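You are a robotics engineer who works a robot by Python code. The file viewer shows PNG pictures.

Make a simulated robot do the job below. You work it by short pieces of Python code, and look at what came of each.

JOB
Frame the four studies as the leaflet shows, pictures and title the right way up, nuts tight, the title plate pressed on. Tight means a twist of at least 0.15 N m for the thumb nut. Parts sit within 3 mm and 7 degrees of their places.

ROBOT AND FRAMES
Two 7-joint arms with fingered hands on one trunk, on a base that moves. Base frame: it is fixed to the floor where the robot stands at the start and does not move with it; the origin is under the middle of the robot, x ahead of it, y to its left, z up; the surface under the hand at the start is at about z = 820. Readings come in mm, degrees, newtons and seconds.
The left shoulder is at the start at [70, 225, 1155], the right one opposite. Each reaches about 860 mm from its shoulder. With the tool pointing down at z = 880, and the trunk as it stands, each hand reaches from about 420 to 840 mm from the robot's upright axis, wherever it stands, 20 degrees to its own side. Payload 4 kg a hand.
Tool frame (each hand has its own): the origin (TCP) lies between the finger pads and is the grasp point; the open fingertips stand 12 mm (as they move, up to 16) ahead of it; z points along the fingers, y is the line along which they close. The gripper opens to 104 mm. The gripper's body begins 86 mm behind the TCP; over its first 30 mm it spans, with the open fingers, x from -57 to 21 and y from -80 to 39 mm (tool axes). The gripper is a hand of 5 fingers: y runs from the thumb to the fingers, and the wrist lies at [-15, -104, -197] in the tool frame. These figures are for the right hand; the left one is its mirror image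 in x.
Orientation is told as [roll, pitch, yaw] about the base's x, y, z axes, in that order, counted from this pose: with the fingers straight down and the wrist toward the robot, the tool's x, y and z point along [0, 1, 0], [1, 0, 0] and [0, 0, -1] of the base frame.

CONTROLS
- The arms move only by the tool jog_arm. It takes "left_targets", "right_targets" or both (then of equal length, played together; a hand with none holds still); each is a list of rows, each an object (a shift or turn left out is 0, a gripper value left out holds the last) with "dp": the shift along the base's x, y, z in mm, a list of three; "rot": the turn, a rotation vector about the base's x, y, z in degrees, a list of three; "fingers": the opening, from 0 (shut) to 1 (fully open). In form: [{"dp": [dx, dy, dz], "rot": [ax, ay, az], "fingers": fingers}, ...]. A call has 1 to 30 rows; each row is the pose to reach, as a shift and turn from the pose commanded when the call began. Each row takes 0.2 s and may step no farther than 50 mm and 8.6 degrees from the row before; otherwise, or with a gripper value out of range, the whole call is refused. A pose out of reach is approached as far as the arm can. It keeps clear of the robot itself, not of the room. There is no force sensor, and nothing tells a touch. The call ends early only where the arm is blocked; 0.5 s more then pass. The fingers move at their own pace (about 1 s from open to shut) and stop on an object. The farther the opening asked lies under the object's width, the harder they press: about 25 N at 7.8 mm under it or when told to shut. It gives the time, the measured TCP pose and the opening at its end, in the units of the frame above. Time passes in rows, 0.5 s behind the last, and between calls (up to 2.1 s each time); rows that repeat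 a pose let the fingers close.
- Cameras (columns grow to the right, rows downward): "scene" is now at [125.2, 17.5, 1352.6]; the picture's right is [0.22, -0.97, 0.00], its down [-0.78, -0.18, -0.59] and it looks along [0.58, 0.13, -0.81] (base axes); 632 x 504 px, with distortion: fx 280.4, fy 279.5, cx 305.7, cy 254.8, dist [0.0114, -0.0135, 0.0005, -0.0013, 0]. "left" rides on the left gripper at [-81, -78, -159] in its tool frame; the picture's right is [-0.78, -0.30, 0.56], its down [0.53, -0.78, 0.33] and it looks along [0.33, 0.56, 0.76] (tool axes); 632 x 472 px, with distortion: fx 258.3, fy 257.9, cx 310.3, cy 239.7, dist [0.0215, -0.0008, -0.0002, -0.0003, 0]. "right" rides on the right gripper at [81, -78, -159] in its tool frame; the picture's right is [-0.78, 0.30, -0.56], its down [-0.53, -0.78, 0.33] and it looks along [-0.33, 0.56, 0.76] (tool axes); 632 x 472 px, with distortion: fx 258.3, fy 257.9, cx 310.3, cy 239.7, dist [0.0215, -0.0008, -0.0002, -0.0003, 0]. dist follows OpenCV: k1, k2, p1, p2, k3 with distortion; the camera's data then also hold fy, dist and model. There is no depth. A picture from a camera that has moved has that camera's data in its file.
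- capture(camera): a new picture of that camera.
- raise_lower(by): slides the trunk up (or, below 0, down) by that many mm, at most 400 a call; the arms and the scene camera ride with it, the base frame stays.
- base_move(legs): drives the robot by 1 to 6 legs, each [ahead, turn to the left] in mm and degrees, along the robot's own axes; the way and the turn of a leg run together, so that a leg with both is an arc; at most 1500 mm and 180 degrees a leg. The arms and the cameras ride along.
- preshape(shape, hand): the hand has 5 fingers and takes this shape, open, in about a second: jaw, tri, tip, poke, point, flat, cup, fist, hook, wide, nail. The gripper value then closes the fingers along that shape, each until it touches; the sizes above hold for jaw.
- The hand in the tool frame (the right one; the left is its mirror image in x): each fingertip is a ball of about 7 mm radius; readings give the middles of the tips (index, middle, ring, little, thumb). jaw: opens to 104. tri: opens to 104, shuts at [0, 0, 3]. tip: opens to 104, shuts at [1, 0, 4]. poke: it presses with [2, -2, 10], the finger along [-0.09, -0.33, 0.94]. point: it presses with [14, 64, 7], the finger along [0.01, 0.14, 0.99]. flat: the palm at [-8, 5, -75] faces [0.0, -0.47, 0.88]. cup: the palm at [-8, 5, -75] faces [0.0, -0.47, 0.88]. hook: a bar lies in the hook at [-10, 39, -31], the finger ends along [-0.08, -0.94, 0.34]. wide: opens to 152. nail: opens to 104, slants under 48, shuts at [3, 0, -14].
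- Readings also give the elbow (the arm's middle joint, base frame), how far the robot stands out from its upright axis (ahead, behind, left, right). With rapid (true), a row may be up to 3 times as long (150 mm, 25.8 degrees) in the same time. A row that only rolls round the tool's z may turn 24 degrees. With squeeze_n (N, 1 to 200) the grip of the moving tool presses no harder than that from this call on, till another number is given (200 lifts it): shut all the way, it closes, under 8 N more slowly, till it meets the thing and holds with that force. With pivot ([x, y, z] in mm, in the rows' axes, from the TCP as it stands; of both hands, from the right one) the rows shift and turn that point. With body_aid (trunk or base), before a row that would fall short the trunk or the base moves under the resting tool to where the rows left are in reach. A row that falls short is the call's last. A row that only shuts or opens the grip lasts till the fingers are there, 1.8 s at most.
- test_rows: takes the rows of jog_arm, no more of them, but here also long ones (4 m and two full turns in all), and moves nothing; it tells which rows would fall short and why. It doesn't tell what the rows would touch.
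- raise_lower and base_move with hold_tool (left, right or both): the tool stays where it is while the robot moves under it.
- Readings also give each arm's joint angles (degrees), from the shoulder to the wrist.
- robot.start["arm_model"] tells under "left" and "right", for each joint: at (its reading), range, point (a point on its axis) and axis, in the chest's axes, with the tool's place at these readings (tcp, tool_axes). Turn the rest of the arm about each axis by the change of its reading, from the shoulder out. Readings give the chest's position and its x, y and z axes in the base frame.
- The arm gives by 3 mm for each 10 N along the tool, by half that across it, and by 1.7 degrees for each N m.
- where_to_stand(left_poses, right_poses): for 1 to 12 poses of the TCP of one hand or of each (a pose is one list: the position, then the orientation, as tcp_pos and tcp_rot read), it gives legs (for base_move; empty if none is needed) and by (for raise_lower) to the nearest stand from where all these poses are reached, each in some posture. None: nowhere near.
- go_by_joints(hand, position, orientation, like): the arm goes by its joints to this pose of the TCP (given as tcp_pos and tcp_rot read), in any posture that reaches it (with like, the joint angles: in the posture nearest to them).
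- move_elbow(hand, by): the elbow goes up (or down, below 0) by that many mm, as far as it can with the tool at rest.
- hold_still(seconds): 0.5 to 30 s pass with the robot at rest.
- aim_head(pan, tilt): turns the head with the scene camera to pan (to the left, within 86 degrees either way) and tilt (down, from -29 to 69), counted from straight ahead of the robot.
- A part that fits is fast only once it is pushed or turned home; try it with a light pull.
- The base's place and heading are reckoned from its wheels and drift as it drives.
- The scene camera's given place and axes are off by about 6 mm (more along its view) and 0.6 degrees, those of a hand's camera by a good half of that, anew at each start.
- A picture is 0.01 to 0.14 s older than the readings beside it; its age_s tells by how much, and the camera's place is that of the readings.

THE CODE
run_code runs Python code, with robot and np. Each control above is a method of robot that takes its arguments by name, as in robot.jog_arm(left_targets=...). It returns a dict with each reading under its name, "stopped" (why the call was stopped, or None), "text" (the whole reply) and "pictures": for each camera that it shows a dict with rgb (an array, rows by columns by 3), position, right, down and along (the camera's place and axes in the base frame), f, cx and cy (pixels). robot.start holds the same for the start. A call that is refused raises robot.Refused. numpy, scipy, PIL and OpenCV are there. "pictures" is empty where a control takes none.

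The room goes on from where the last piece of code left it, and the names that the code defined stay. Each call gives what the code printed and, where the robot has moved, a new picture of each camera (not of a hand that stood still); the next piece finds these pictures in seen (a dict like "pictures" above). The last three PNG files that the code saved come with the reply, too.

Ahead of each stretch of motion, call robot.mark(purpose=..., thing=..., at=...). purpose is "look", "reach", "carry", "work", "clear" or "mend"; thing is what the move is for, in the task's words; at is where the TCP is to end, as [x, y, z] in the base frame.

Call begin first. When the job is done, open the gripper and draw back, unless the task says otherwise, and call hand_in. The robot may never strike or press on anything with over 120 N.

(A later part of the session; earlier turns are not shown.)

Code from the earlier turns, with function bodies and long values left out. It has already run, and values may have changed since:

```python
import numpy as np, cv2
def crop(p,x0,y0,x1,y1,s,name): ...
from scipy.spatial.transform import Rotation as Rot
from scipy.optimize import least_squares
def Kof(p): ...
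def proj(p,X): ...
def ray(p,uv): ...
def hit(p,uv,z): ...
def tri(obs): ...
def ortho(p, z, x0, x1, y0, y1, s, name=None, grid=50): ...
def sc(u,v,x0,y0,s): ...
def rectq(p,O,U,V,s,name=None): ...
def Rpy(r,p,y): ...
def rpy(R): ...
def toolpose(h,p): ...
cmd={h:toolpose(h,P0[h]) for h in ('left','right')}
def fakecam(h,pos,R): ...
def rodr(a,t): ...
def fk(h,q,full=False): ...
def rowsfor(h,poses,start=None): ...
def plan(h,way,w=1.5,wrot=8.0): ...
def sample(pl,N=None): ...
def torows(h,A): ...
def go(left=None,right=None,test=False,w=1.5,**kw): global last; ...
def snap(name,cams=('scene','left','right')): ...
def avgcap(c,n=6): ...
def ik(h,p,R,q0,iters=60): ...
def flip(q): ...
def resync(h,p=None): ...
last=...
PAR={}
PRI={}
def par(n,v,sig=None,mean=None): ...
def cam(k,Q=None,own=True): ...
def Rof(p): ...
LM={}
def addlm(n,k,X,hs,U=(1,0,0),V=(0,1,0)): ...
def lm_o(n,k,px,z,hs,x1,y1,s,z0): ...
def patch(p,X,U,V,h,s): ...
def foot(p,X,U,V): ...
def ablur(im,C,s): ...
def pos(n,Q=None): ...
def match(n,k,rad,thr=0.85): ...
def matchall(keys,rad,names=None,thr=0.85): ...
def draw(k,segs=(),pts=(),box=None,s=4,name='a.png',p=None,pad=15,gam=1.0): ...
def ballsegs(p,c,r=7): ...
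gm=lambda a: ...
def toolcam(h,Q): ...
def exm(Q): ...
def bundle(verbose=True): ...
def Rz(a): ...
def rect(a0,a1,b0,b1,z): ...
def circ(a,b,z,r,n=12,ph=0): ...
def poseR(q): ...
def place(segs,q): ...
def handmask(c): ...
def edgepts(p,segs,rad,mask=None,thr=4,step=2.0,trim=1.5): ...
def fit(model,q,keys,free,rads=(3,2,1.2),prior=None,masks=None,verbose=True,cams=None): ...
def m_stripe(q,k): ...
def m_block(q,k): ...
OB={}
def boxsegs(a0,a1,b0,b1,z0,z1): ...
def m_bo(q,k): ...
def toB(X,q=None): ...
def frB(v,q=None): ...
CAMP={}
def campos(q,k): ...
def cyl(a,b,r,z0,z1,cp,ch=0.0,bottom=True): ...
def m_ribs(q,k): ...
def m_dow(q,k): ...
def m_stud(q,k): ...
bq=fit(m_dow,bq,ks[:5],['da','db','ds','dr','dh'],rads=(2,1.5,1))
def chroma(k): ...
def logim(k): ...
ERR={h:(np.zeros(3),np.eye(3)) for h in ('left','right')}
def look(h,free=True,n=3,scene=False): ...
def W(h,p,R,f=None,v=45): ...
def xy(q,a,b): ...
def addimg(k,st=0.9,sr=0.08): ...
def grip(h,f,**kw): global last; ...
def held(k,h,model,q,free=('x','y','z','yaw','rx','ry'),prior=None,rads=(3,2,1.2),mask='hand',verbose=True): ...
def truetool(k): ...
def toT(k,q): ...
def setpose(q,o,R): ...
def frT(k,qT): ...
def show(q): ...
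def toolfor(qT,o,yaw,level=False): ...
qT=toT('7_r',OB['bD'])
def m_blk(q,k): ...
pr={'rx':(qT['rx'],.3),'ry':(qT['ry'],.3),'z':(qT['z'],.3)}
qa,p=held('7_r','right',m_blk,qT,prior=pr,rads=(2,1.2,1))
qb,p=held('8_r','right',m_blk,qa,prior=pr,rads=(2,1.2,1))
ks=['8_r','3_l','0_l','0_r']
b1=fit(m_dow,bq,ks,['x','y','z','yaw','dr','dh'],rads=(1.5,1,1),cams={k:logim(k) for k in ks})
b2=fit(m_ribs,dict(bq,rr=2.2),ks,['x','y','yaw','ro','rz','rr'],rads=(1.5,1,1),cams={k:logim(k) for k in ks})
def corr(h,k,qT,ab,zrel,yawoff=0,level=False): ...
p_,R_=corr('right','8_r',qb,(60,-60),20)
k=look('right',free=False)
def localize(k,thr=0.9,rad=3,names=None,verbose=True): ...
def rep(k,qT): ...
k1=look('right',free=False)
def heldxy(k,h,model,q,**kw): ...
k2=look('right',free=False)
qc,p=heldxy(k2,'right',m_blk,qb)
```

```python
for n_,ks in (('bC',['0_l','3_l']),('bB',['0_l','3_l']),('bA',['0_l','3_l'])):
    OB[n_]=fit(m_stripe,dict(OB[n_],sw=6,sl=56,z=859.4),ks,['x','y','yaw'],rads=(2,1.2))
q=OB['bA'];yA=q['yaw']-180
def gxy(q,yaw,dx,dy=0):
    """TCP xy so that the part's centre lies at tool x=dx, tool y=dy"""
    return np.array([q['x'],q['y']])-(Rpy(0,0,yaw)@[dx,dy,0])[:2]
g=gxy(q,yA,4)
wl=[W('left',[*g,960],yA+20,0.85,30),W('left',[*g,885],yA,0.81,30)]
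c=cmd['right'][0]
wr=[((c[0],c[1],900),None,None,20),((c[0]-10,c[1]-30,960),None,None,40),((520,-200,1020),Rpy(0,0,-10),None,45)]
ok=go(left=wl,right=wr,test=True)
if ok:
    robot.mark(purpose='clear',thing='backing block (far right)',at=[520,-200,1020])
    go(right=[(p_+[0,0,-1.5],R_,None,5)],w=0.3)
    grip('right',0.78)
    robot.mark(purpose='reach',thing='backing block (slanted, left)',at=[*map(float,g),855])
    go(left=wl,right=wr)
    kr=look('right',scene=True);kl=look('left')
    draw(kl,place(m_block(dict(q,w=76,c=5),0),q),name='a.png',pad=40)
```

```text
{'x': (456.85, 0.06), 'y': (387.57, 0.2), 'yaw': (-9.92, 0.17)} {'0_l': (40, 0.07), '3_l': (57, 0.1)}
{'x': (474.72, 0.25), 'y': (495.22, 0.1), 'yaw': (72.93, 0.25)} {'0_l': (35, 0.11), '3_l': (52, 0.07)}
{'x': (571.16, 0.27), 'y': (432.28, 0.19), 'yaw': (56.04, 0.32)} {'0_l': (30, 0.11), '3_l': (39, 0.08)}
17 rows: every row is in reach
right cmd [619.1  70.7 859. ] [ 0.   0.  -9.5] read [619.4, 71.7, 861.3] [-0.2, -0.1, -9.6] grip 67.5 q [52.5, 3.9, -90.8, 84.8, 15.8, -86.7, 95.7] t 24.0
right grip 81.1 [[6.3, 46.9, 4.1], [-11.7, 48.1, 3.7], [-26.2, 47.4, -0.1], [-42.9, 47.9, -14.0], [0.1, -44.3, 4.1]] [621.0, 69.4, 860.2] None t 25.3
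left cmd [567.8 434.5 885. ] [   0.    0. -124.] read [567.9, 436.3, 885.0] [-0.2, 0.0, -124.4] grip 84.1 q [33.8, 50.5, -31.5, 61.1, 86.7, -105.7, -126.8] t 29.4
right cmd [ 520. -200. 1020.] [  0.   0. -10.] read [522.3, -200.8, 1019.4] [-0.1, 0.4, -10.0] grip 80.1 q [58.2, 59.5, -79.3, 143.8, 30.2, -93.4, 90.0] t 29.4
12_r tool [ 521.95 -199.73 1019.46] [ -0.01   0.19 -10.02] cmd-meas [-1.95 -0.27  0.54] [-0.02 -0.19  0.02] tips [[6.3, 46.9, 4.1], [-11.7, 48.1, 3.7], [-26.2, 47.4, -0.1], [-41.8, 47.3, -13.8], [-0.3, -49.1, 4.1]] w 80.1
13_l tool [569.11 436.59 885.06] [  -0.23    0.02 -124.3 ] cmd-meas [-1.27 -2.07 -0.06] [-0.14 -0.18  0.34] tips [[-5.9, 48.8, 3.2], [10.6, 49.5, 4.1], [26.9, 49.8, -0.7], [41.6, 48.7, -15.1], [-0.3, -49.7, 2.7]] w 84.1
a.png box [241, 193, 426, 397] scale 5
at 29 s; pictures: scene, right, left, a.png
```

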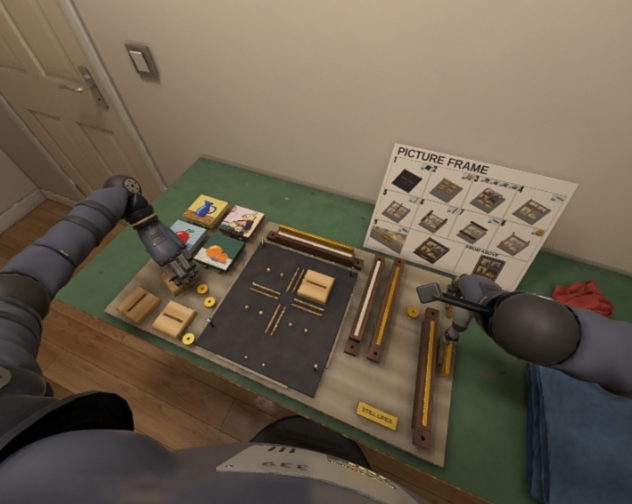

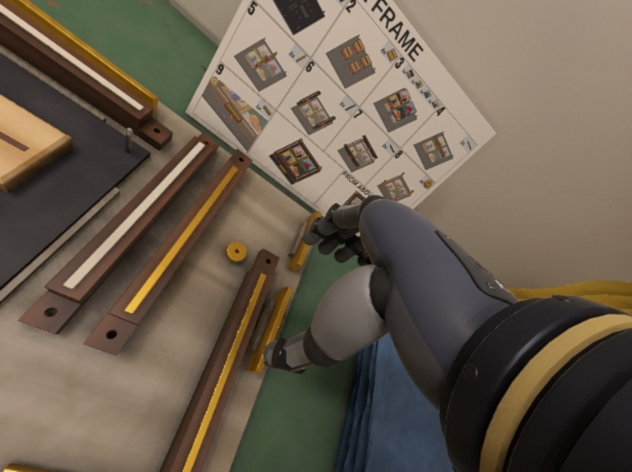

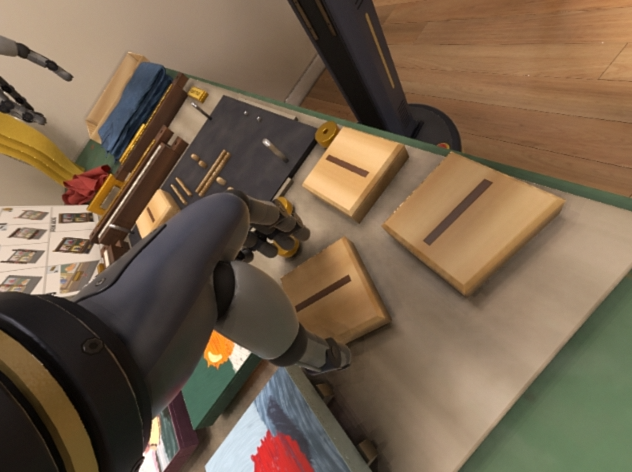

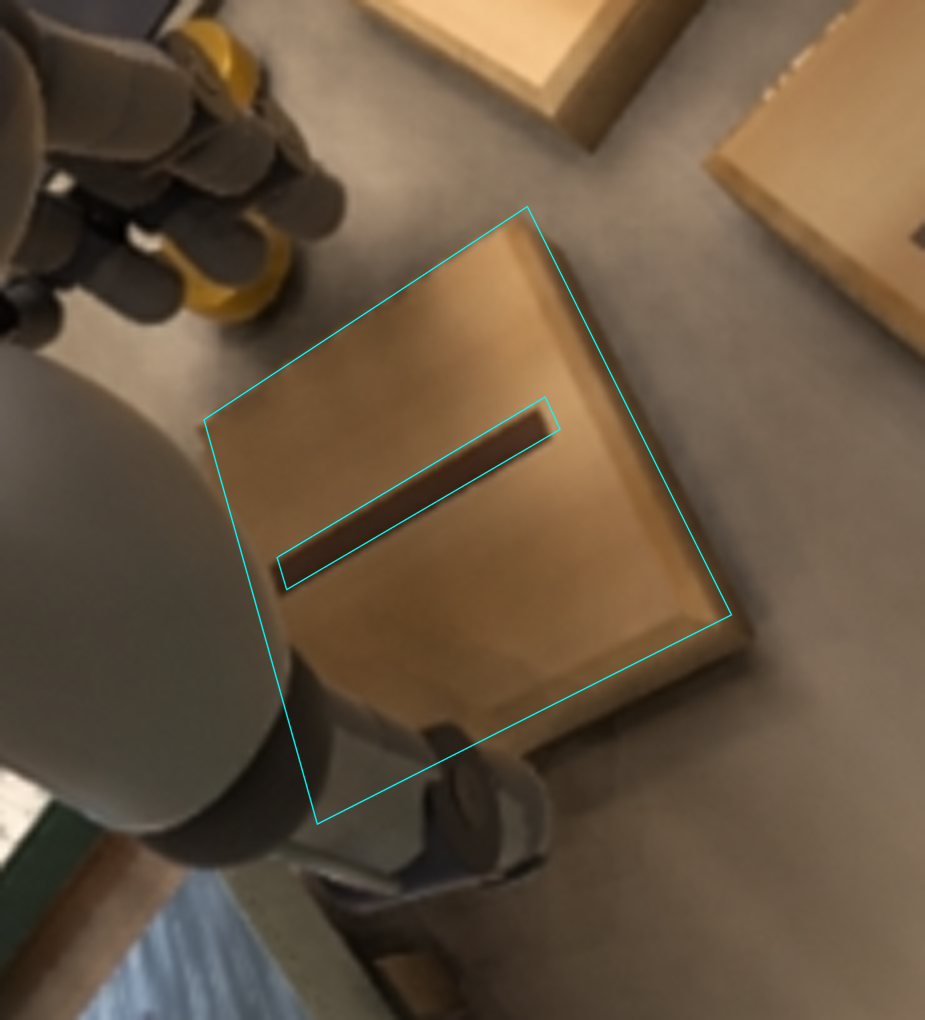

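```python
matchall(['12_r','12_s','13_l'],5,thr=0.88);print([a for a in LM if '13_l' in LM[a]['obs']])
bundle(['12_r','13_l','3_l','0_l']);CAMP.clear()
for n_ in ['bA','bB','bC','cross','h4']: print(n_,pos(n_).round(1))
for n_ in ('bC','bB','bA'):
    OB[n_]=fit(m_stripe,dict(OB[n_],sw=6,sl=56,z=859.4),['0_l','3_l','13_l'],['x','y','z','yaw'],rads=(2,1.2))
X=frB([60,-60,20]);qq=dict(x=X[0],y=X[1],z=X[2],yaw=bq['yaw'],rx=0,ry=0,sw=6,sl=56)
qq=fit(m_stripe,qq,['12_r','12_s','13_l','11_r'],['x','y','z','yaw'],rads=(2,1.2));print(toB([qq[a] for a in 'xyz']))
ks=['8_r','3_l','0_l','0_r','13_l','12_r']
b3=fit(m_stud,bq,ks+['4_r','3_s'],['x','y','z','yaw','sr','sh'],rads=(1.5,1,1),cams={k:logim(k) for k in ks+['4_r','3_s']})
draw('12_r',place(m_blk(qq,'12_r')+rect(-38,38,-38,38,-20),qq),name='a.png');
```

```text
['bB', 'bC', 'h3', 'h4', 'w2', 'w3', 'rb4', 'h5', 'h6', 'w5', 'w6', 'ttl', 'lf4', 'lf5', 'lf6', 'lf7']
0_l 16 med 0.09 bad [] own [ 0.15 -0.2   0.05 -0.02 -0.01  0.03]
3_l 17 med 0.10 bad [] own [-0.26  0.61 -0.27  0.03  0.02 -0.11]
13_l 16 med 0.17 bad [] own [-0.47  0.42 -0.79  0.01  0.03  0.02]
12_r 19 med 0.07 bad [] own [-0.92 -0.55  0.36  0.   -0.    0.04]
s [ 4.58 -0.21  2.31 -0.46  0.15  0.28] [0.84 0.99 0.92 0.07 0.06 0.05]
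l [ 1.29  1.47  1.26  0.01  0.32 -0.17] [0.55 0.52 0.82 0.07 0.07 0.06]
r [ 2.79 -0.36 -3.89  0.16  0.38  0.04] [0.52 0.48 0.84 0.07 0.06 0.05]
bA [572.2 431.9 858.7]
bB [476.6 495.4 858.9]
bC [457.7 387.7 858.8]
cross [569.6 134.8 851.5]
h4 [ 735.4 -141.8  871.2]
{'x': (457.64, 0.05), 'y': (387.78, 0.18), 'z': (858.62, 0.17), 'yaw': (-9.95, 0.14)} {'0_l': (40, 0.08), '3_l': (57, 0.12), '13_l': (42, 0.06)}
{'x': (475.6, 0.12), 'y': (495.72, 0.05), 'z': (858.52, 0.09), 'yaw': (72.78, 0.11)} {'0_l': (35, 0.13), '3_l': (52, 0.09), '13_l': (85, 0.1)}
{'x': (572.25, 0.17), 'y': (432.46, 0.12), 'z': (858.83, 0.12), 'yaw': (55.96, 0.19)} {'0_l': (30, 0.12), '3_l': (39, 0.1), '13_l': (50, 0.06)}
{'x': (618.67, 0.16), 'y': (65.54, 0.18), 'z': (868.43, 0.32), 'yaw': (-10.53, 0.17)} {'12_r': (27, 0.05), '12_s': (20, 0.09), '13_l': (13, 0.12), '11_r': (38, 0.07)}
[ 60.29648467 -59.3602304   20.93328352]
{'x': (569.92, 0.06), 'y': (134.57, 0.05), 'z': (847.2, 0.16), 'yaw': (-9.96, 0.01), 'sr': (2.82, 0.03), 'sh': (40.99, 0.22)} {'8_r': (54, 0.14), '3_l': (32, 0.14), '0_l': (35, 0.19), '0_r': (40, 0.15), '13_l': (82, 0.35), '12_r': (22, 0.57), '4_r': (24, 0.2), '3_s': (46, 0.22)}
a.png box [0, 68, 88, 207] scale 7
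at 29 s; pictures: a.png
```

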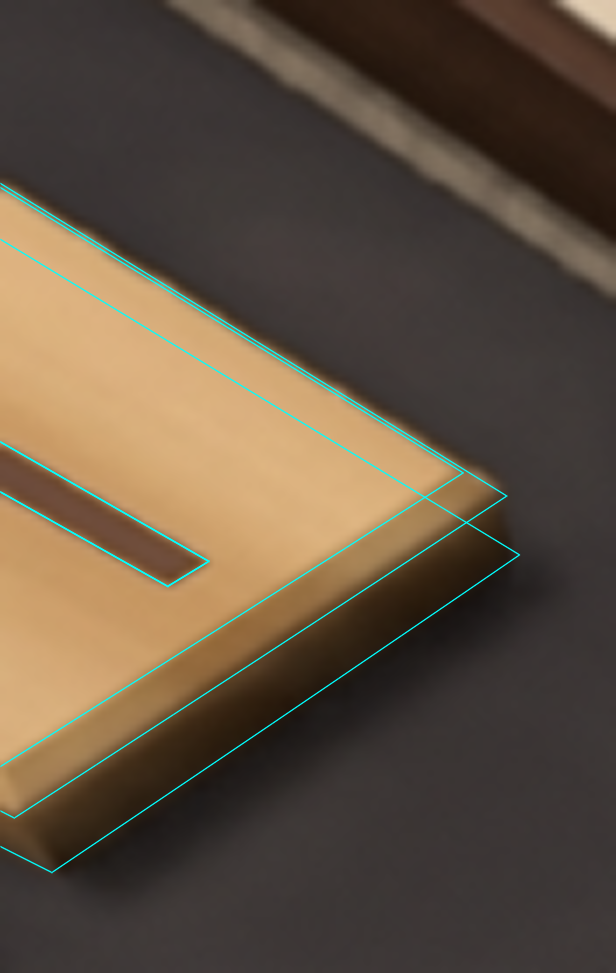

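```python
bq.update(x=569.9,y=134.6,z=847.3,yaw=-9.95)
def seterr(h,k):
    t,R=truetool(k);ERR[h]=(cmd[h][0]-t,cmd[h][1]@R.T)
seterr('left','13_l')
q=OB['bA'];yA=q['yaw']-180;g=gxy(q,yA,4)
go(left=[W('left',[*g,880],yA,None,8),W('left',[*g,854.6],yA,None,12)],w=1)
grip('left',0)
k=look('left',free=False);LM['bA']['gone']=True;localize(k)
qT=toT(k,dict(q,yaw=yA));print(show(qT))
qT,p=heldxy(k,'left',m_blk,qT)
draw(k,place(m_blk(qT,k+'T'),qT),p=p,name='a.png',pad=30);
```

```text
left cmd [568.2 432.2 855.4] [   0.3   -0.  -123.7] read [569.3, 433.4, 855.2] [0.5, -0.1, -123.8] grip 84.1 q [33.2, 48.1, -32.1, 56.6, 85.1, -102.7, -130.1] t 30.4
left grip 68.6 [[-5.4, 42.1, 3.9], [11.5, 43.4, 3.9], [27.0, 41.3, -0.5], [41.5, 39.3, -11.6], [-0.8, -43.9, 2.1]] [569.5, 433.4, 855.2] None t 31.5
14_l tool [570.22 434.31 855.17] [   0.46    0.06 -123.84] cmd-meas [-2.04 -2.13  0.18] [0.06 0.2  0.13] tips [[-5.4, 42.1, 3.9], [11.5, 43.4, 3.9], [27.0, 41.3, -0.5], [41.5, 39.3, -11.6], [-0.8, -43.9, 2.1]] w 68.6
14_l loc [-0.42  0.16 -0.06  0.03  0.02  0.04] [0.27 0.15 0.44] ['bB', 'bC', 'h5', 'ttl', 'lf5', 'lf6', 'lf7'] 0.06
{'x': 0.42, 'y': 3.21, 'z': 3.77, 'yaw': -0.24, 'rx': -0.42, 'ry': -0.08}
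{'x': (0.58, 0.13), 'y': (3.29, 0.09), 'z': (3.58, 0.24), 'yaw': (0.66, 0.13), 'rx': (-0.2, 0.22), 'ry': (-0.57, 0.16)} {'14_lT': (297, 0.18)}
a.png box [230, 191, 404, 390] scale 5
at 32 s; pictures: scene, left, a.png
```

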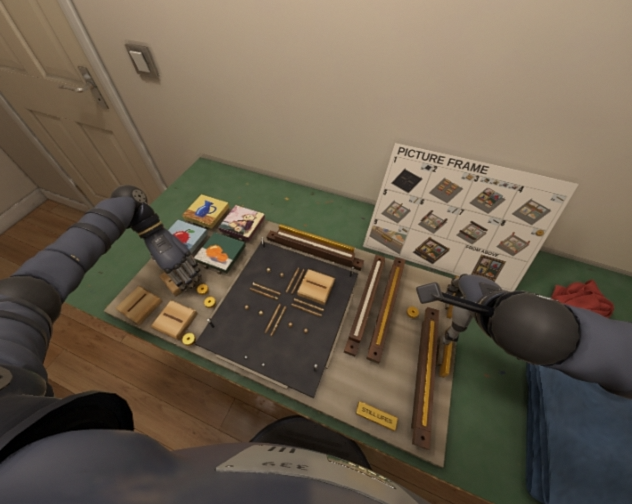

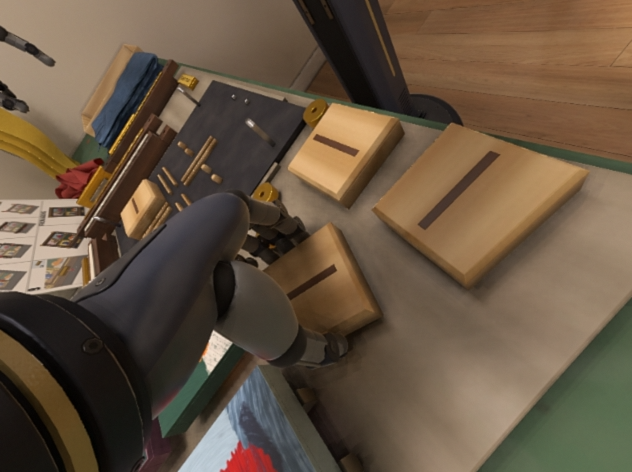

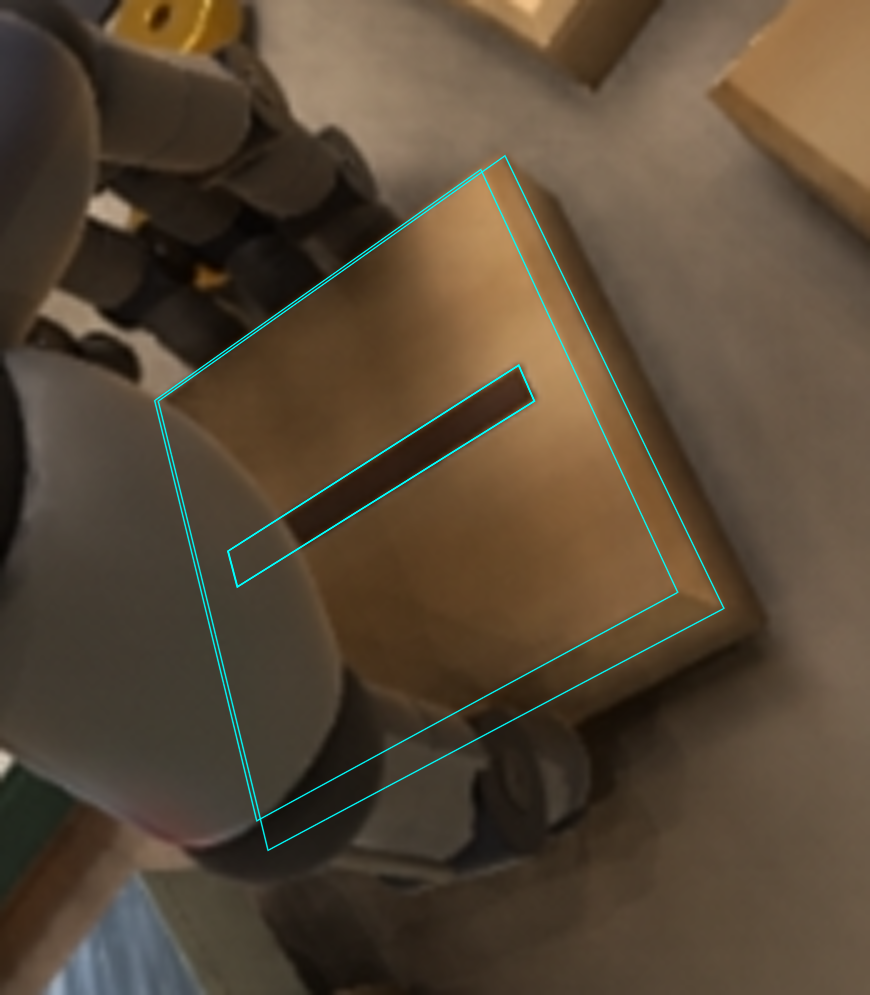

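```python
OCC={}  # name -> 3D corner points of placed things
def boxpts(q,a,b,z0,z1): return np.array([poseR(q)@[i*a,j*b,z]+[q['x'],q['y'],q['z']] for i in(1,-1) for j in(1,-1) for z in(z0,z1)])
def bpose(a,b,z,yaw=0):
    X=frB([a,b,z]);return dict(x=X[0],y=X[1],z=X[2],yaw=bq['yaw']+yaw,rx=0,ry=0)
OCC['bTR']=boxpts(bpose(60,-60,20),38,38,-20,0)
def occmask(k,extra=(),skip=(),hand=True):
    p=cam(k);H,W_=p['rgb'].shape[:2];m=handmask(k[-1]).copy() if (k[-1] in 'lr' and hand) else np.zeros((H,W_),np.uint8);m2=np.zeros_like(m)
    for n_,X in list(OCC.items())+[('e',e) for e in extra]:
        if n_ in skip: continue
        i,j=np.triu_indices(len(X),1);Y=(X[i][:,None]+(X[j]-X[i])[:,None]*np.linspace(0,1,7)[None,:,None]).reshape(-1,3)
        u=proj(p,Y);u=u[u[:,0]>-5000]
        if len(u)>2: cv2.fillConvexPoly(m2,cv2.convexHull(u.round().astype(np.int32)),1)
    return m|cv2.dilate(m2,np.ones((7,7),np.uint8))
def m_board(q,k): return m_ribs(q,k)+m_dow(q,k)*3+m_stud(q,k)*2
def fitboard(k,extra=(),free=('x','y','yaw'),model=None):
    m={k:occmask(k,extra)};c={k:logim(k)}
    return fit(model or m_board,bq,[k],list(free),rads=(2,1.2,1),cams=c,masks=m,prior={a:(bq[a],{'yaw':.2,'z':.5}.get(a,1.)) for a in free})
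def carry(h,qT,ab,zrel,yawoff,zc,v=45,lift=22,test=False,via=None):
    t,R=toolfor(qT,frB([*ab,zrel]),bq['yaw']+yawoff);c,Rc=cmd[h][0]-ERR[h][0],ERR[h][1].T@cmd[h][1]
    d=np.r_[t[:2]-c[:2],0];Ld=np.linalg.norm(d);d/=Ld;rv=Rot.from_matrix(R@Rc.T).as_rotvec()
    Ri=lambda s:Rot.from_rotvec(rv*s).as_matrix()@Rc
    way=[W(h,[c[0],c[1],zc-18],Rc,None,lift),W(h,[*(c+d*25)[:2],zc],Ri(0.08),None,35)]
    if via is not None: way+=[W(h,via,Ri(0.5),None,v)]
    way+=[W(h,[*(t-d*20)[:2],zc],Ri(0.95),None,v),W(h,[t[0],t[1],max(zc-15,t[2]+5)],R,None,28),W(h,t,R,None,15)]
    return go(**{h:way},test=test)
seterr('left',k);ERR['left']=(ERR['left'][0]*0.5,np.eye(3))
robot.mark(purpose='carry',thing='backing block to the far left dowels',at=[*map(float,frB([60,57,16]))])
carry('left',qT,(60,60),34.5,0,918)
def hoverblock(h,qT,model=m_blk,half=(38,38,-20,0),**kw):
    k=look(h);localize(k)
    q2,p=heldxy(k,h,model,qT,rads=(3,1.5,1),**kw);qw=frT(k,q2)
    b=fitboard(k,[boxpts(qw,*half)])
    o=toB([qw[a] for a in 'xyz'],b);print('part in board',o.round(2),'yaw',round(qw['yaw']-b['yaw'],2),'tilt',round(qw['rx'],2),round(qw['ry'],2))
    draw(k,place(model(q2,k+'T'),q2),p=p,name='a.png',pad=30)
    return k,q2,b
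k,qT2,b=hoverblock('left',qT)
draw(k,place(m_board(b,k),b),box=[300,40,632,472],s=3,name='b.png',gam=0.8);
```

```text
left cmd [637.4 179.  878.4] [ -0.    0.  -10.6] read [638.4, 180.2, 876.8] [0.2, 0.0, -10.7] grip 65.8 q [11.0, 27.7, -26.5, 107.9, 16.6, -69.1, 22.7] t 35.9
15_l tool [637.69 180.19 875.62] [ -0.    -0.09 -10.64] cmd-meas [-0.33 -1.19  2.76] [0.02 0.08 0.03] tips [[-5.1, 42.2, 5.0], [11.6, 42.2, 3.7], [27.0, 41.3, -0.5], [41.8, 37.8, -11.5], [-0.1, -42.5, 3.2]] w 65.8
15_l loc [ 0.38 -0.1   2.03  0.02 -0.03 -0.02] [0.27 0.34 0.25] ['rb1', 'rb2', 'h2'] 0.11
{'x': (1.2, 0.13), 'y': (4.28, 0.09), 'z': (3.1, 0.25), 'yaw': (0.47, 0.13), 'rx': (-0.19, 0.22), 'ry': (-0.7, 0.16)} {'15_lT': (272, 0.15)}
{'x': (569.41, 0.02), 'y': (134.68, 0.02), 'yaw': (-9.94, 0.01)} {'15_l': (573, 0.28)}
part in board [61.15 60.88 33.53] yaw -0.25 tilt -0.16 -0.82
a.png box [229, 191, 402, 390] scale 5
b.png box [300, 40, 632, 472] scale 3
at 36 s; pictures: scene, left, a.png, b.png
```

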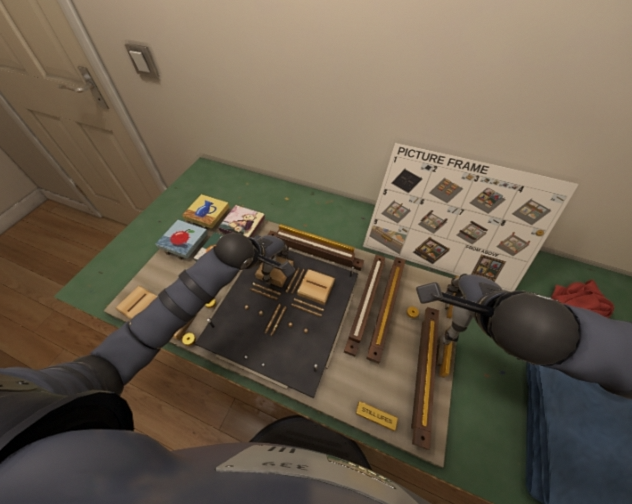

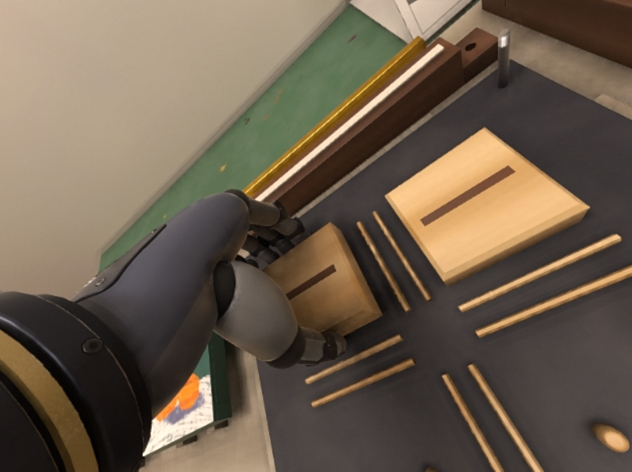

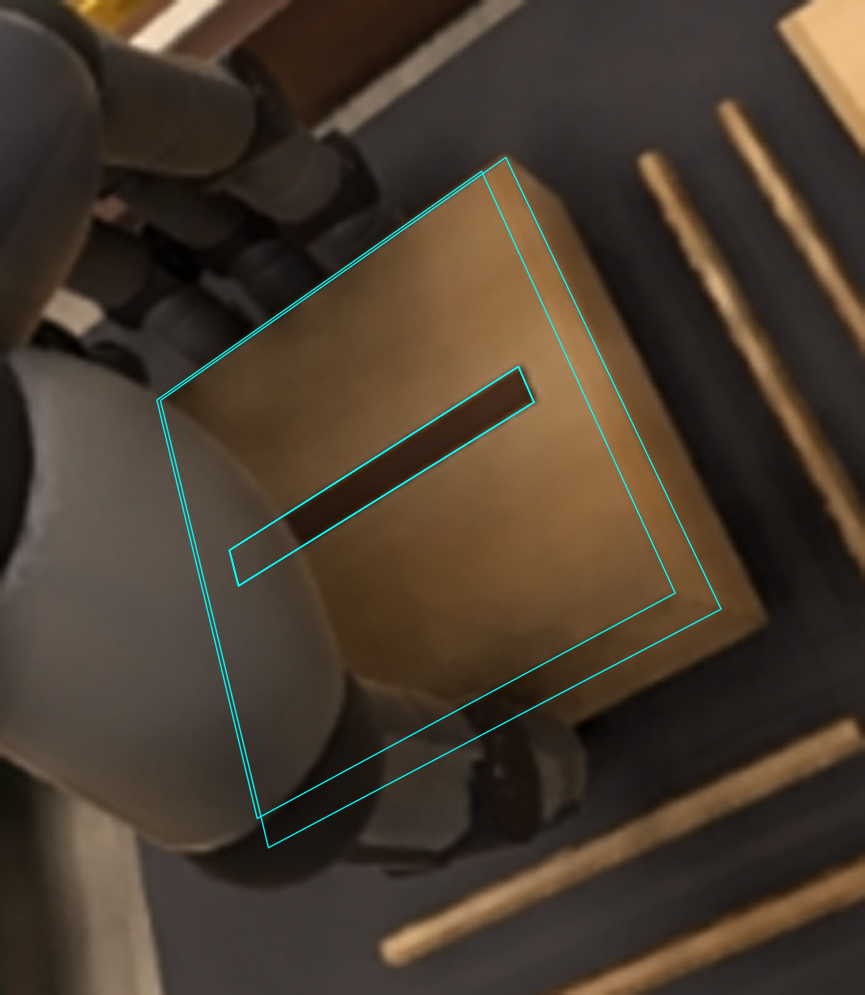

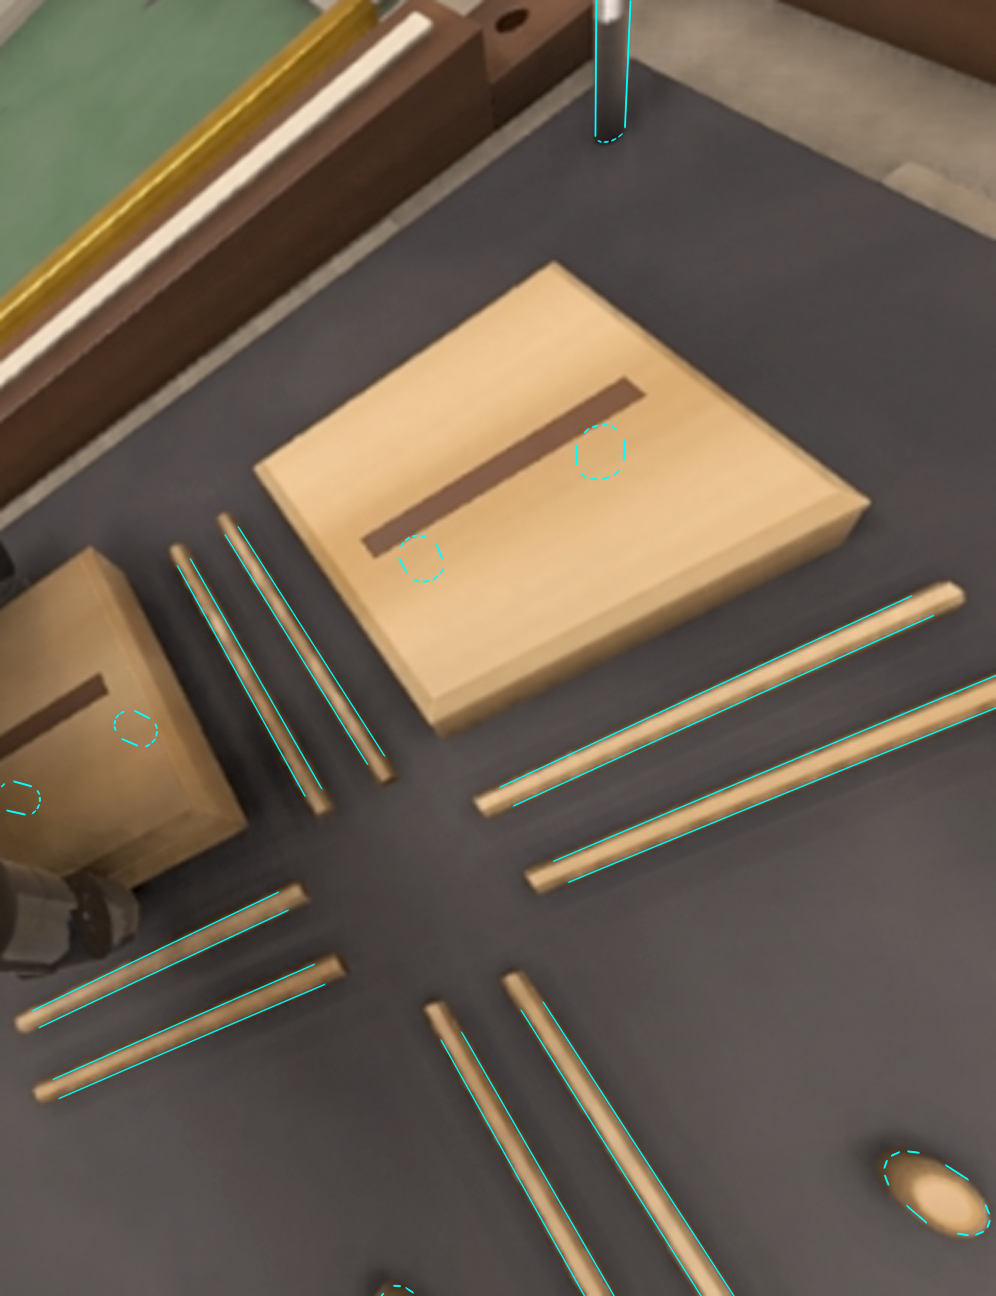

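```python
def corr(h,k,qT,b,ab,zrel,yawoff=0,level=False):
    qw=frT(k,qT);o=np.array([qw[a] for a in 'xyz']);tg=frB([*ab,zrel],b)
    dR=Rz(b['yaw']+yawoff)@poseR(qw).T if level else Rz(b['yaw']+yawoff-qw['yaw'])
    t,R=truetool(k);tn=tg+dR@(t-o)
    return cmd[h][0]+tn-t,dR@cmd[h][1]
def check(h,qT,model,half,**kw):
    k=look(h,free=False);localize(k)
    q2,p=heldxy(k,h,model,qT,rads=(3,1.5,1),**kw);qw=frT(k,q2)
    b=fitboard(k,[boxpts(qw,*half)])
    print('part in board',toB([qw[a] for a in 'xyz'],b).round(2),'yaw',round(qw['yaw']-b['yaw'],2),'tilt',round(qw['rx'],2),round(qw['ry'],2))
    draw(k,place(model(q2,k+'T'),q2),p=p,name='a.png',pad=40)
    return k,q2,b
p_,R_=corr('left',k,qT2,b,(60.3,60.1),20.3)
robot.mark(purpose='work',thing='backing block: press home',at=[*map(float,p_)])
go(left=[(p_+[0,0,11.8],R_,None,3),(p_+[0,0,-5],R_,None,4)],w=0.8)
k,q3,b=check('left',qT2,m_blk,(38,38,-20,0))
```

```text
left cmd [636.4 178.4 860.1] [ -0.    0.  -10.4] read [638.1, 179.7, 862.5] [0.2, -0.4, -10.6] grip 65.7 q [10.1, 27.2, -26.9, 106.2, 15.4, -66.7, 22.7] t 37.4
16_l tool [636.99 180.86 862.2 ] [  0.15  -0.36 -10.46] cmd-meas [-0.59 -2.49 -2.06] [-0.08  0.38  0.1 ] tips [[-5.1, 42.2, 5.0], [11.6, 42.2, 3.7], [27.9, 41.4, 0.4], [41.8, 37.8, -11.5], [0.6, -41.7, 3.1]] w 65.7
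16_l loc [ 0.31 -1.39  1.73 -0.01 -0.02 -0.04] [0.3  0.33 0.35] ['rb1', 'rb2'] 0.17
{'x': (1.69, 0.13), 'y': (4.79, 0.09), 'z': (2.77, 0.24), 'yaw': (0.38, 0.12), 'rx': (-0.15, 0.22), 'ry': (-1.0, 0.16)} {'16_lT': (265, 0.12)}
{'x': (569.56, 0.02), 'y': (134.57, 0.02), 'yaw': (-9.85, 0.01)} {'16_l': (553, 0.28)}
part in board [60.91 60.52 19.44] yaw -0.27 tilt -0.01 -1.39
a.png box [219, 181, 411, 399] scale 5
at 37 s; pictures: scene, left, a.png
```

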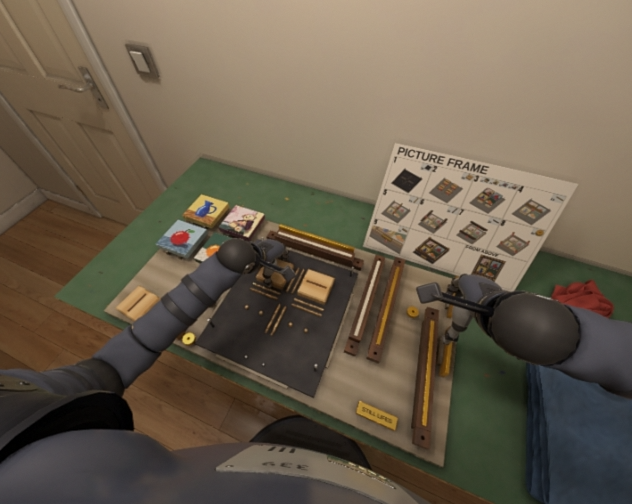

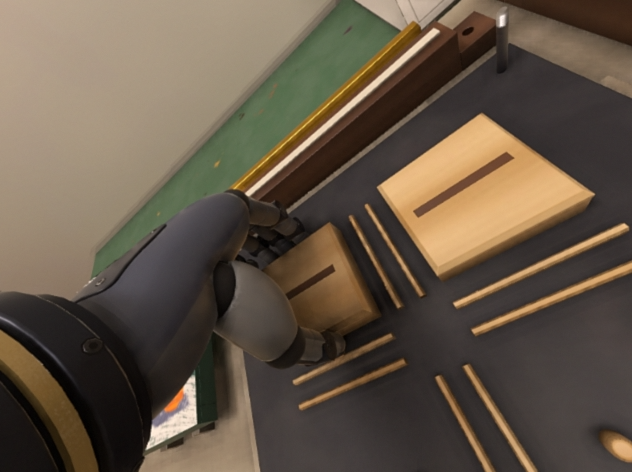

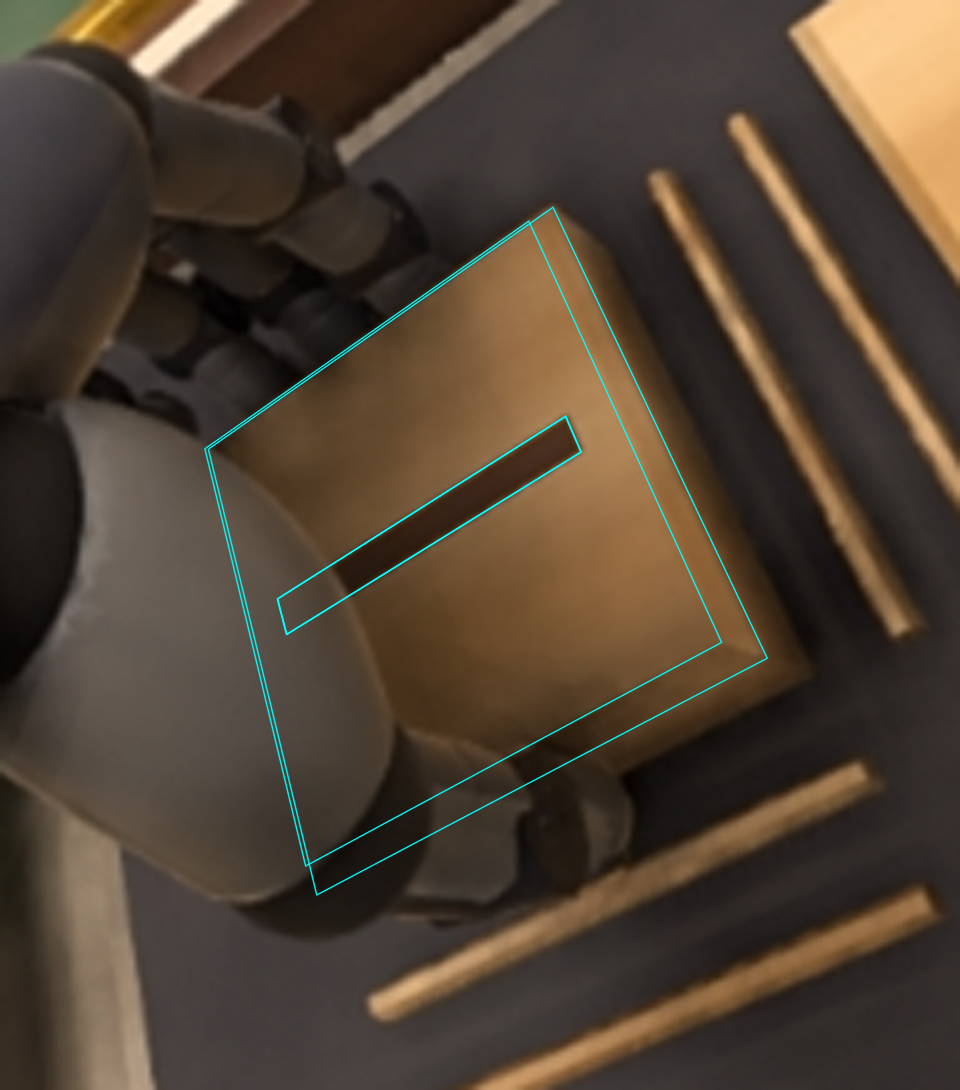

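```python
OCC['bTL']=boxpts(bpose(60,60,20),38,38,-20,0)
def m_blk2(q,k):
    return rect(-3,3,-28,28,0)*3+rect(-q['w'],q['w'],-q['w'],q['w'],-q['c'])+rect(-q['w2'],q['w2'],-q['w2'],q['w2'],-q['c2'])
qq=dict(bpose(60,-60,20.3),w=38,c=5.1,w2=35,c2=0.3)
qq=fit(m_blk2,qq,['15_l','16_l','12_r'],['x','y','z','yaw','w','c','w2'],rads=(2,1.2,1));print(toB([qq[a] for a in 'xyz']))
qq2=fit(m_blk2,dict(OB['bB'],w=38,c=5.1,w2=35,c2=0.3),['13_l','14_l','3_l'],['x','y','z','yaw','w','c','w2'],rads=(2,1.2,1))
def release(h,p,R,f):
    go(**{h:[(p,R,None,6)]},w=0.3);grip(h,f)
robot.mark(purpose='clear',thing='backing block (far left)',at=[*map(float,p_[:2]),910])
release('left',p_+[0,0,-0.5],R_,0.76)
ERR['left']=(np.zeros(3),np.eye(3))
q=OB['bC'];g=gxy(q,q['yaw'],4);c=cmd['left'][0]
robot.mark(purpose='reach',thing='backing block (front left)',at=[*map(float,g),855])
go(left=[W('left',[c[0],c[1],895],cmd['left'][1],None,20),W('left',[c[0]-20,c[1]+25,925],-10,0.82,40),W('left',[g[0]+15,g[1]-18,920],q['yaw'],0.83,45),W('left',[*g,900],q['yaw'],0.83,28),W('left',[*g,880],q['yaw'],0.83,18)])
k=look('left');localize(k)
q1=fit(m_stripe,q,[k],['x','y','yaw'],rads=(3,1.5,1))
draw(k,place(m_blk(q1,k),q1),name='a.png',pad=40);
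```

```text
{'x': (618.74, 0.03), 'y': (65.5, 0.02), 'z': (869.3, 0.06), 'yaw': (-10.04, 0.03), 'w': (38.37, 0.03), 'c': (7.18, 0.09), 'w2': (35.22, 0.02)} {'15_l': (501, 0.13), '16_l': (469, 0.14), '12_r': (189, 0.37)}
[ 60.04205593 -59.62614596  22.00100146]
{'x': (475.43, 0.03), 'y': (495.74, 0.02), 'z': (858.54, 0.04), 'yaw': (72.73, 0.03), 'w': (37.83, 0.02), 'c': (4.05, 0.06), 'w2': (35.19, 0.02)} {'13_l': (516, 0.13), '14_l': (553, 0.14), '3_l': (372, 0.14)}
left cmd [636.4 178.4 864.6] [ -0.    0.  -10.4] read [637.9, 179.8, 862.7] [0.2, -0.2, -10.6] grip 63.8 q [10.1, 27.3, -26.9, 106.5, 15.6, -67.0, 22.7] t 38.2
left grip 78.7 [[-5.8, 46.3, 4.2], [10.7, 46.4, 3.4], [27.9, 48.4, 0.4], [42.5, 48.5, -13.7], [-0.3, -46.2, 2.5]] [638.6, 178.3, 862.7] None t 39.5
left cmd [456.9 383.8 880. ] [  0.   0. -10.] read [458.7, 383.4, 877.8] [0.1, 0.0, -10.3] grip 89.1 q [-47.4, 51.1, 18.5, 123.5, 43.3, -41.1, 8.4] t 42.4
17_l tool [458.84 384.49 878.4 ] [  0.01  -0.14 -10.2 ] cmd-meas [-1.9  -0.65  1.6 ] [0.02 0.14 0.24] tips [[-6.1, 49.9, 3.5], [11.0, 49.6, 3.4], [28.1, 50.9, -0.2], [42.0, 49.5, -14.7], [-0.5, -50.9, 4.2]] w 89.1
17_l loc [-0.59 -0.51  0.92  0.04  0.03 -0.03] [0.21 0.28 0.44] ['owl', 'orange', 'n1', 'n3', 'w1', 'rb1', 'c1'] 0.33
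{'x': (457.95, 0.07), 'y': (387.98, 0.22), 'yaw': (-9.98, 0.22)} {'17_l': (51, 0.04)}
a.png box [239, 194, 427, 402] scale 5
at 42 s; pictures: scene, left, a.png
```

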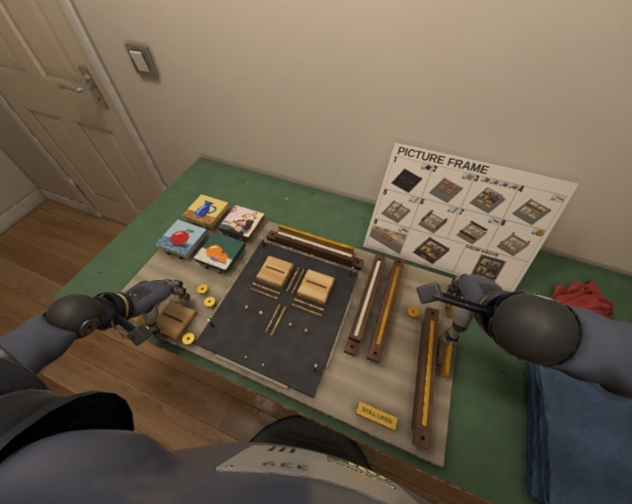

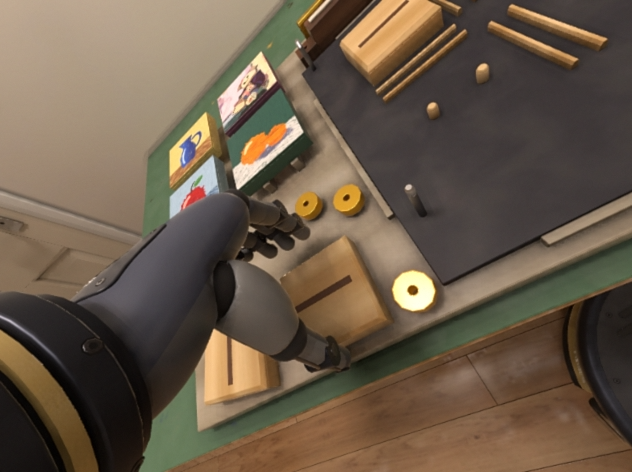

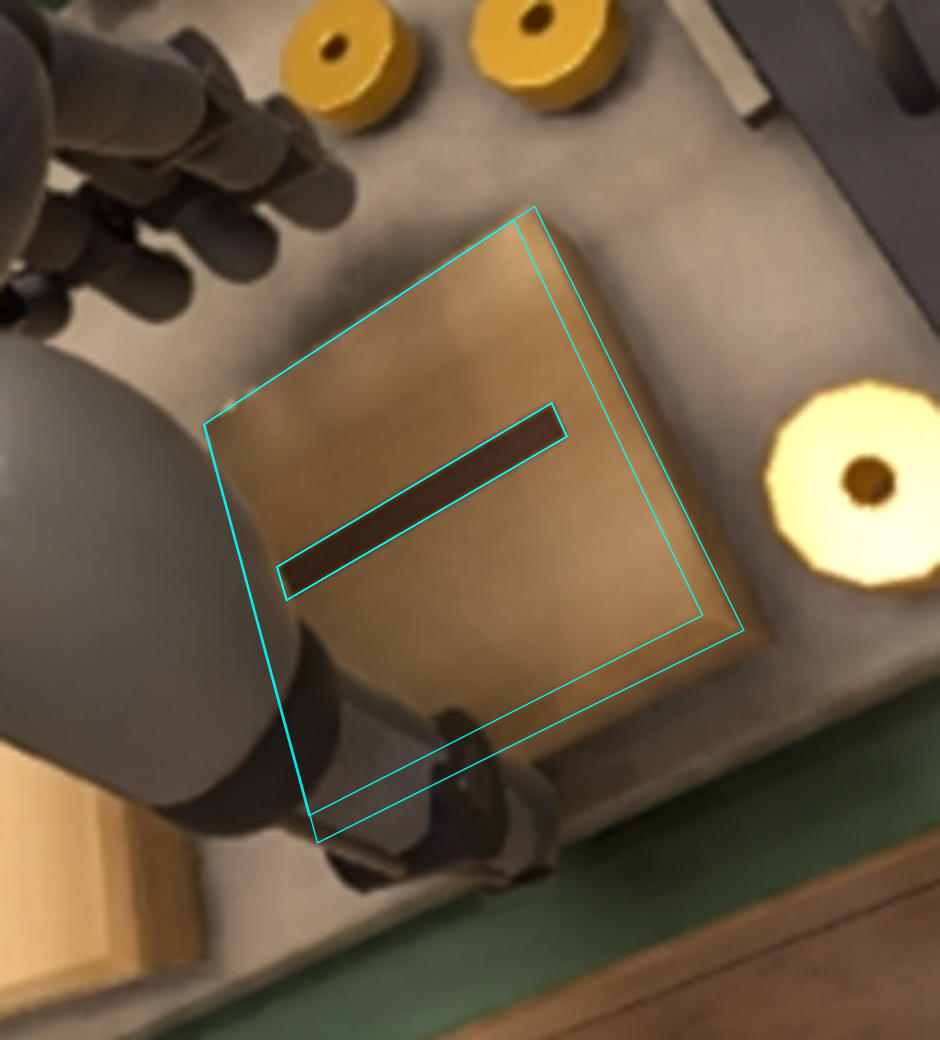

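```python
def m_blk(q,k): return rect(-3,3,-28,28,0)*3+rect(-37.9,37.9,-37.9,37.9,-4.3)+rect(-35.2,35.2,-35.2,35.2,-0.3)
seterr('left',k);g=gxy(q1,q1['yaw'],4)
go(left=[W('left',[*g,854.4],q1['yaw'],None,12)],w=1)
grip('left',0)
k=look('left',free=False);LM['bC']['gone']=True;localize(k)
qT=toT(k,q1);print(show(qT));qT0=dict(qT)
qT,p=heldxy(k,'left',m_blk,qT)
ERR['left']=(np.array([-1,-0.7,0.5]),np.eye(3))
robot.mark(purpose='carry',thing='backing block to the near left dowels',at=[*map(float,frB([-60,57,16]))])
if 60<last['left_grip_width']<76:
    carry('left',qT,(-60,60),35,0,922)
    addlm('sTR','15_l',hit(cam('15_l'),proj(cam('15_l'),frB([60,-59.6,22])),868),27)
    addlm('sTL','17_l',frB([60,60,20.3]),27)
    matchall(['12_r','12_s','15_l','16_l','13_l','17_l',k],3,['sTR'],0.88);matchall(['17_l',k],3,['sTL'],0.88)
    k,qT2,b=hoverblock('left',dict(qT,z=qT0['z'],rx=qT0['rx'],ry=qT0['ry']))
    bundle([k,'15_l','16_l','17_l']);CAMP.clear();print(toB(pos('sTR')),toB(pos('sTL')),list(LM['sTR']['obs']),list(LM['sTL']['obs']))
```

```text
left cmd [456.  383.9 855.1] [-0.   0.1 -9.7] read [457.3, 384.0, 856.4] [-0.1, -0.2, -9.7] grip 89.2 q [-45.0, 49.3, 14.4, 120.3, 41.0, -39.0, 7.7] t 43.5
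left grip 75.5 [[-6.8, 38.7, 3.5], [11.2, 39.5, 3.5], [27.0, 39.4, -0.4], [43.1, 37.1, -12.2], [0.4, -46.2, 4.7]] [456.9, 384.0, 856.1] None t 44.8
18_l tool [457.09 382.1  854.65] [ 0.05 -0.06 -9.73] cmd-meas [-1.09  1.75  0.42] [-0.06  0.18  0.02] tips [[-6.8, 38.7, 3.5], [11.2, 39.5, 3.5], [27.0, 39.4, -0.4], [43.1, 37.1, -12.2], [0.4, -46.2, 4.7]] w 75.5
18_l loc [-0.87  1.53  0.7  -0.03 -0.01  0.07] [0.2  0.26 0.42] ['owl', 'orange', 'n1', 'n3', 'rb1'] 0.08
{'x': 1.04, 'y': 4.55, 'z': 3.28, 'yaw': -0.33, 'rx': -0.02, 'ry': 0.07}
{'x': (2.1, 0.16), 'y': (4.39, 0.11), 'z': (3.3, 0.29), 'yaw': (0.53, 0.13), 'rx': (0.15, 0.25), 'ry': (-0.13, 0.23)} {'18_lT': (164, 0.14)}
left cmd [517.3 199.4 879.5] [  0.    0.  -10.5] read [518.8, 200.1, 877.6] [0.1, -0.1, -10.5] grip 71.3 q [-11.8, 34.7, -19.8, 128.1, 11.5, -68.0, 26.7] t 47.5
19_l tool [518.85 200.51 876.95] [  0.09  -0.02 -10.55] cmd-meas [-1.54 -1.08  2.55] [-0.08  0.03  0.07] tips [[-6.8, 38.7, 3.5], [11.2, 39.5, 3.5], [27.0, 39.4, -0.4], [43.3, 35.5, -10.9], [1.8, -46.4, 2.9]] w 71.3
19_l loc [-1.26 -1.    0.68 -0.02  0.02  0.06] [0.3  0.39 0.41] ['owl', 'h1', 'w1', 'rb2', 'rb3', 'sTR'] 0.3
{'x': (3.91, 0.16), 'y': (5.26, 0.11), 'z': (3.33, 0.29), 'yaw': (-0.11, 0.14), 'rx': (0.05, 0.27), 'ry': (-0.07, 0.26)} {'19_lT': (123, 0.06)}
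{'x': (569.22, 0.03), 'y': (134.2, 0.03), 'yaw': (-9.99, 0.01)} {'19_l': (604, 0.29)}
part in board [-58.35  60.6   33.61] yaw -0.61 tilt 0.11 -0.07
a.png box [228, 190, 398, 386] scale 5
17_l 8 med 0.15 bad [] own [-0.37 -0.29  0.58  0.02  0.01 -0.04]
19_l 6 med 0.23 bad [] own [-0.93 -0.67  0.29 -0.02  0.02  0.04]
15_l 4 med 0.11 bad [] own [ 0.76  0.15  1.18 -0.01 -0.04  0.  ]
16_l 3 med 0.18 bad [] own [ 0.45 -1.39  1.12 -0.02 -0.04 -0.04]
s [ 4.42 -0.19  2.52 -0.46  0.16  0.27] [0.78 0.93 0.88 0.06 0.06 0.05]
l [ 1.35  1.32  0.96 -0.01  0.33 -0.18] [0.5  0.45 0.75 0.06 0.06 0.05]
r [ 2.64 -0.39 -3.92  0.17  0.4   0.03] [0.49 0.43 0.77 0.07 0.06 0.05]
[ 60.65967621 -59.67024492  20.69015872] [60.01815139 60.03241445 20.31506648] ['12_s', '15_l', '16_l', '13_l', '19_l'] ['17_l']
at 48 s; pictures: scene, left, a.png
```

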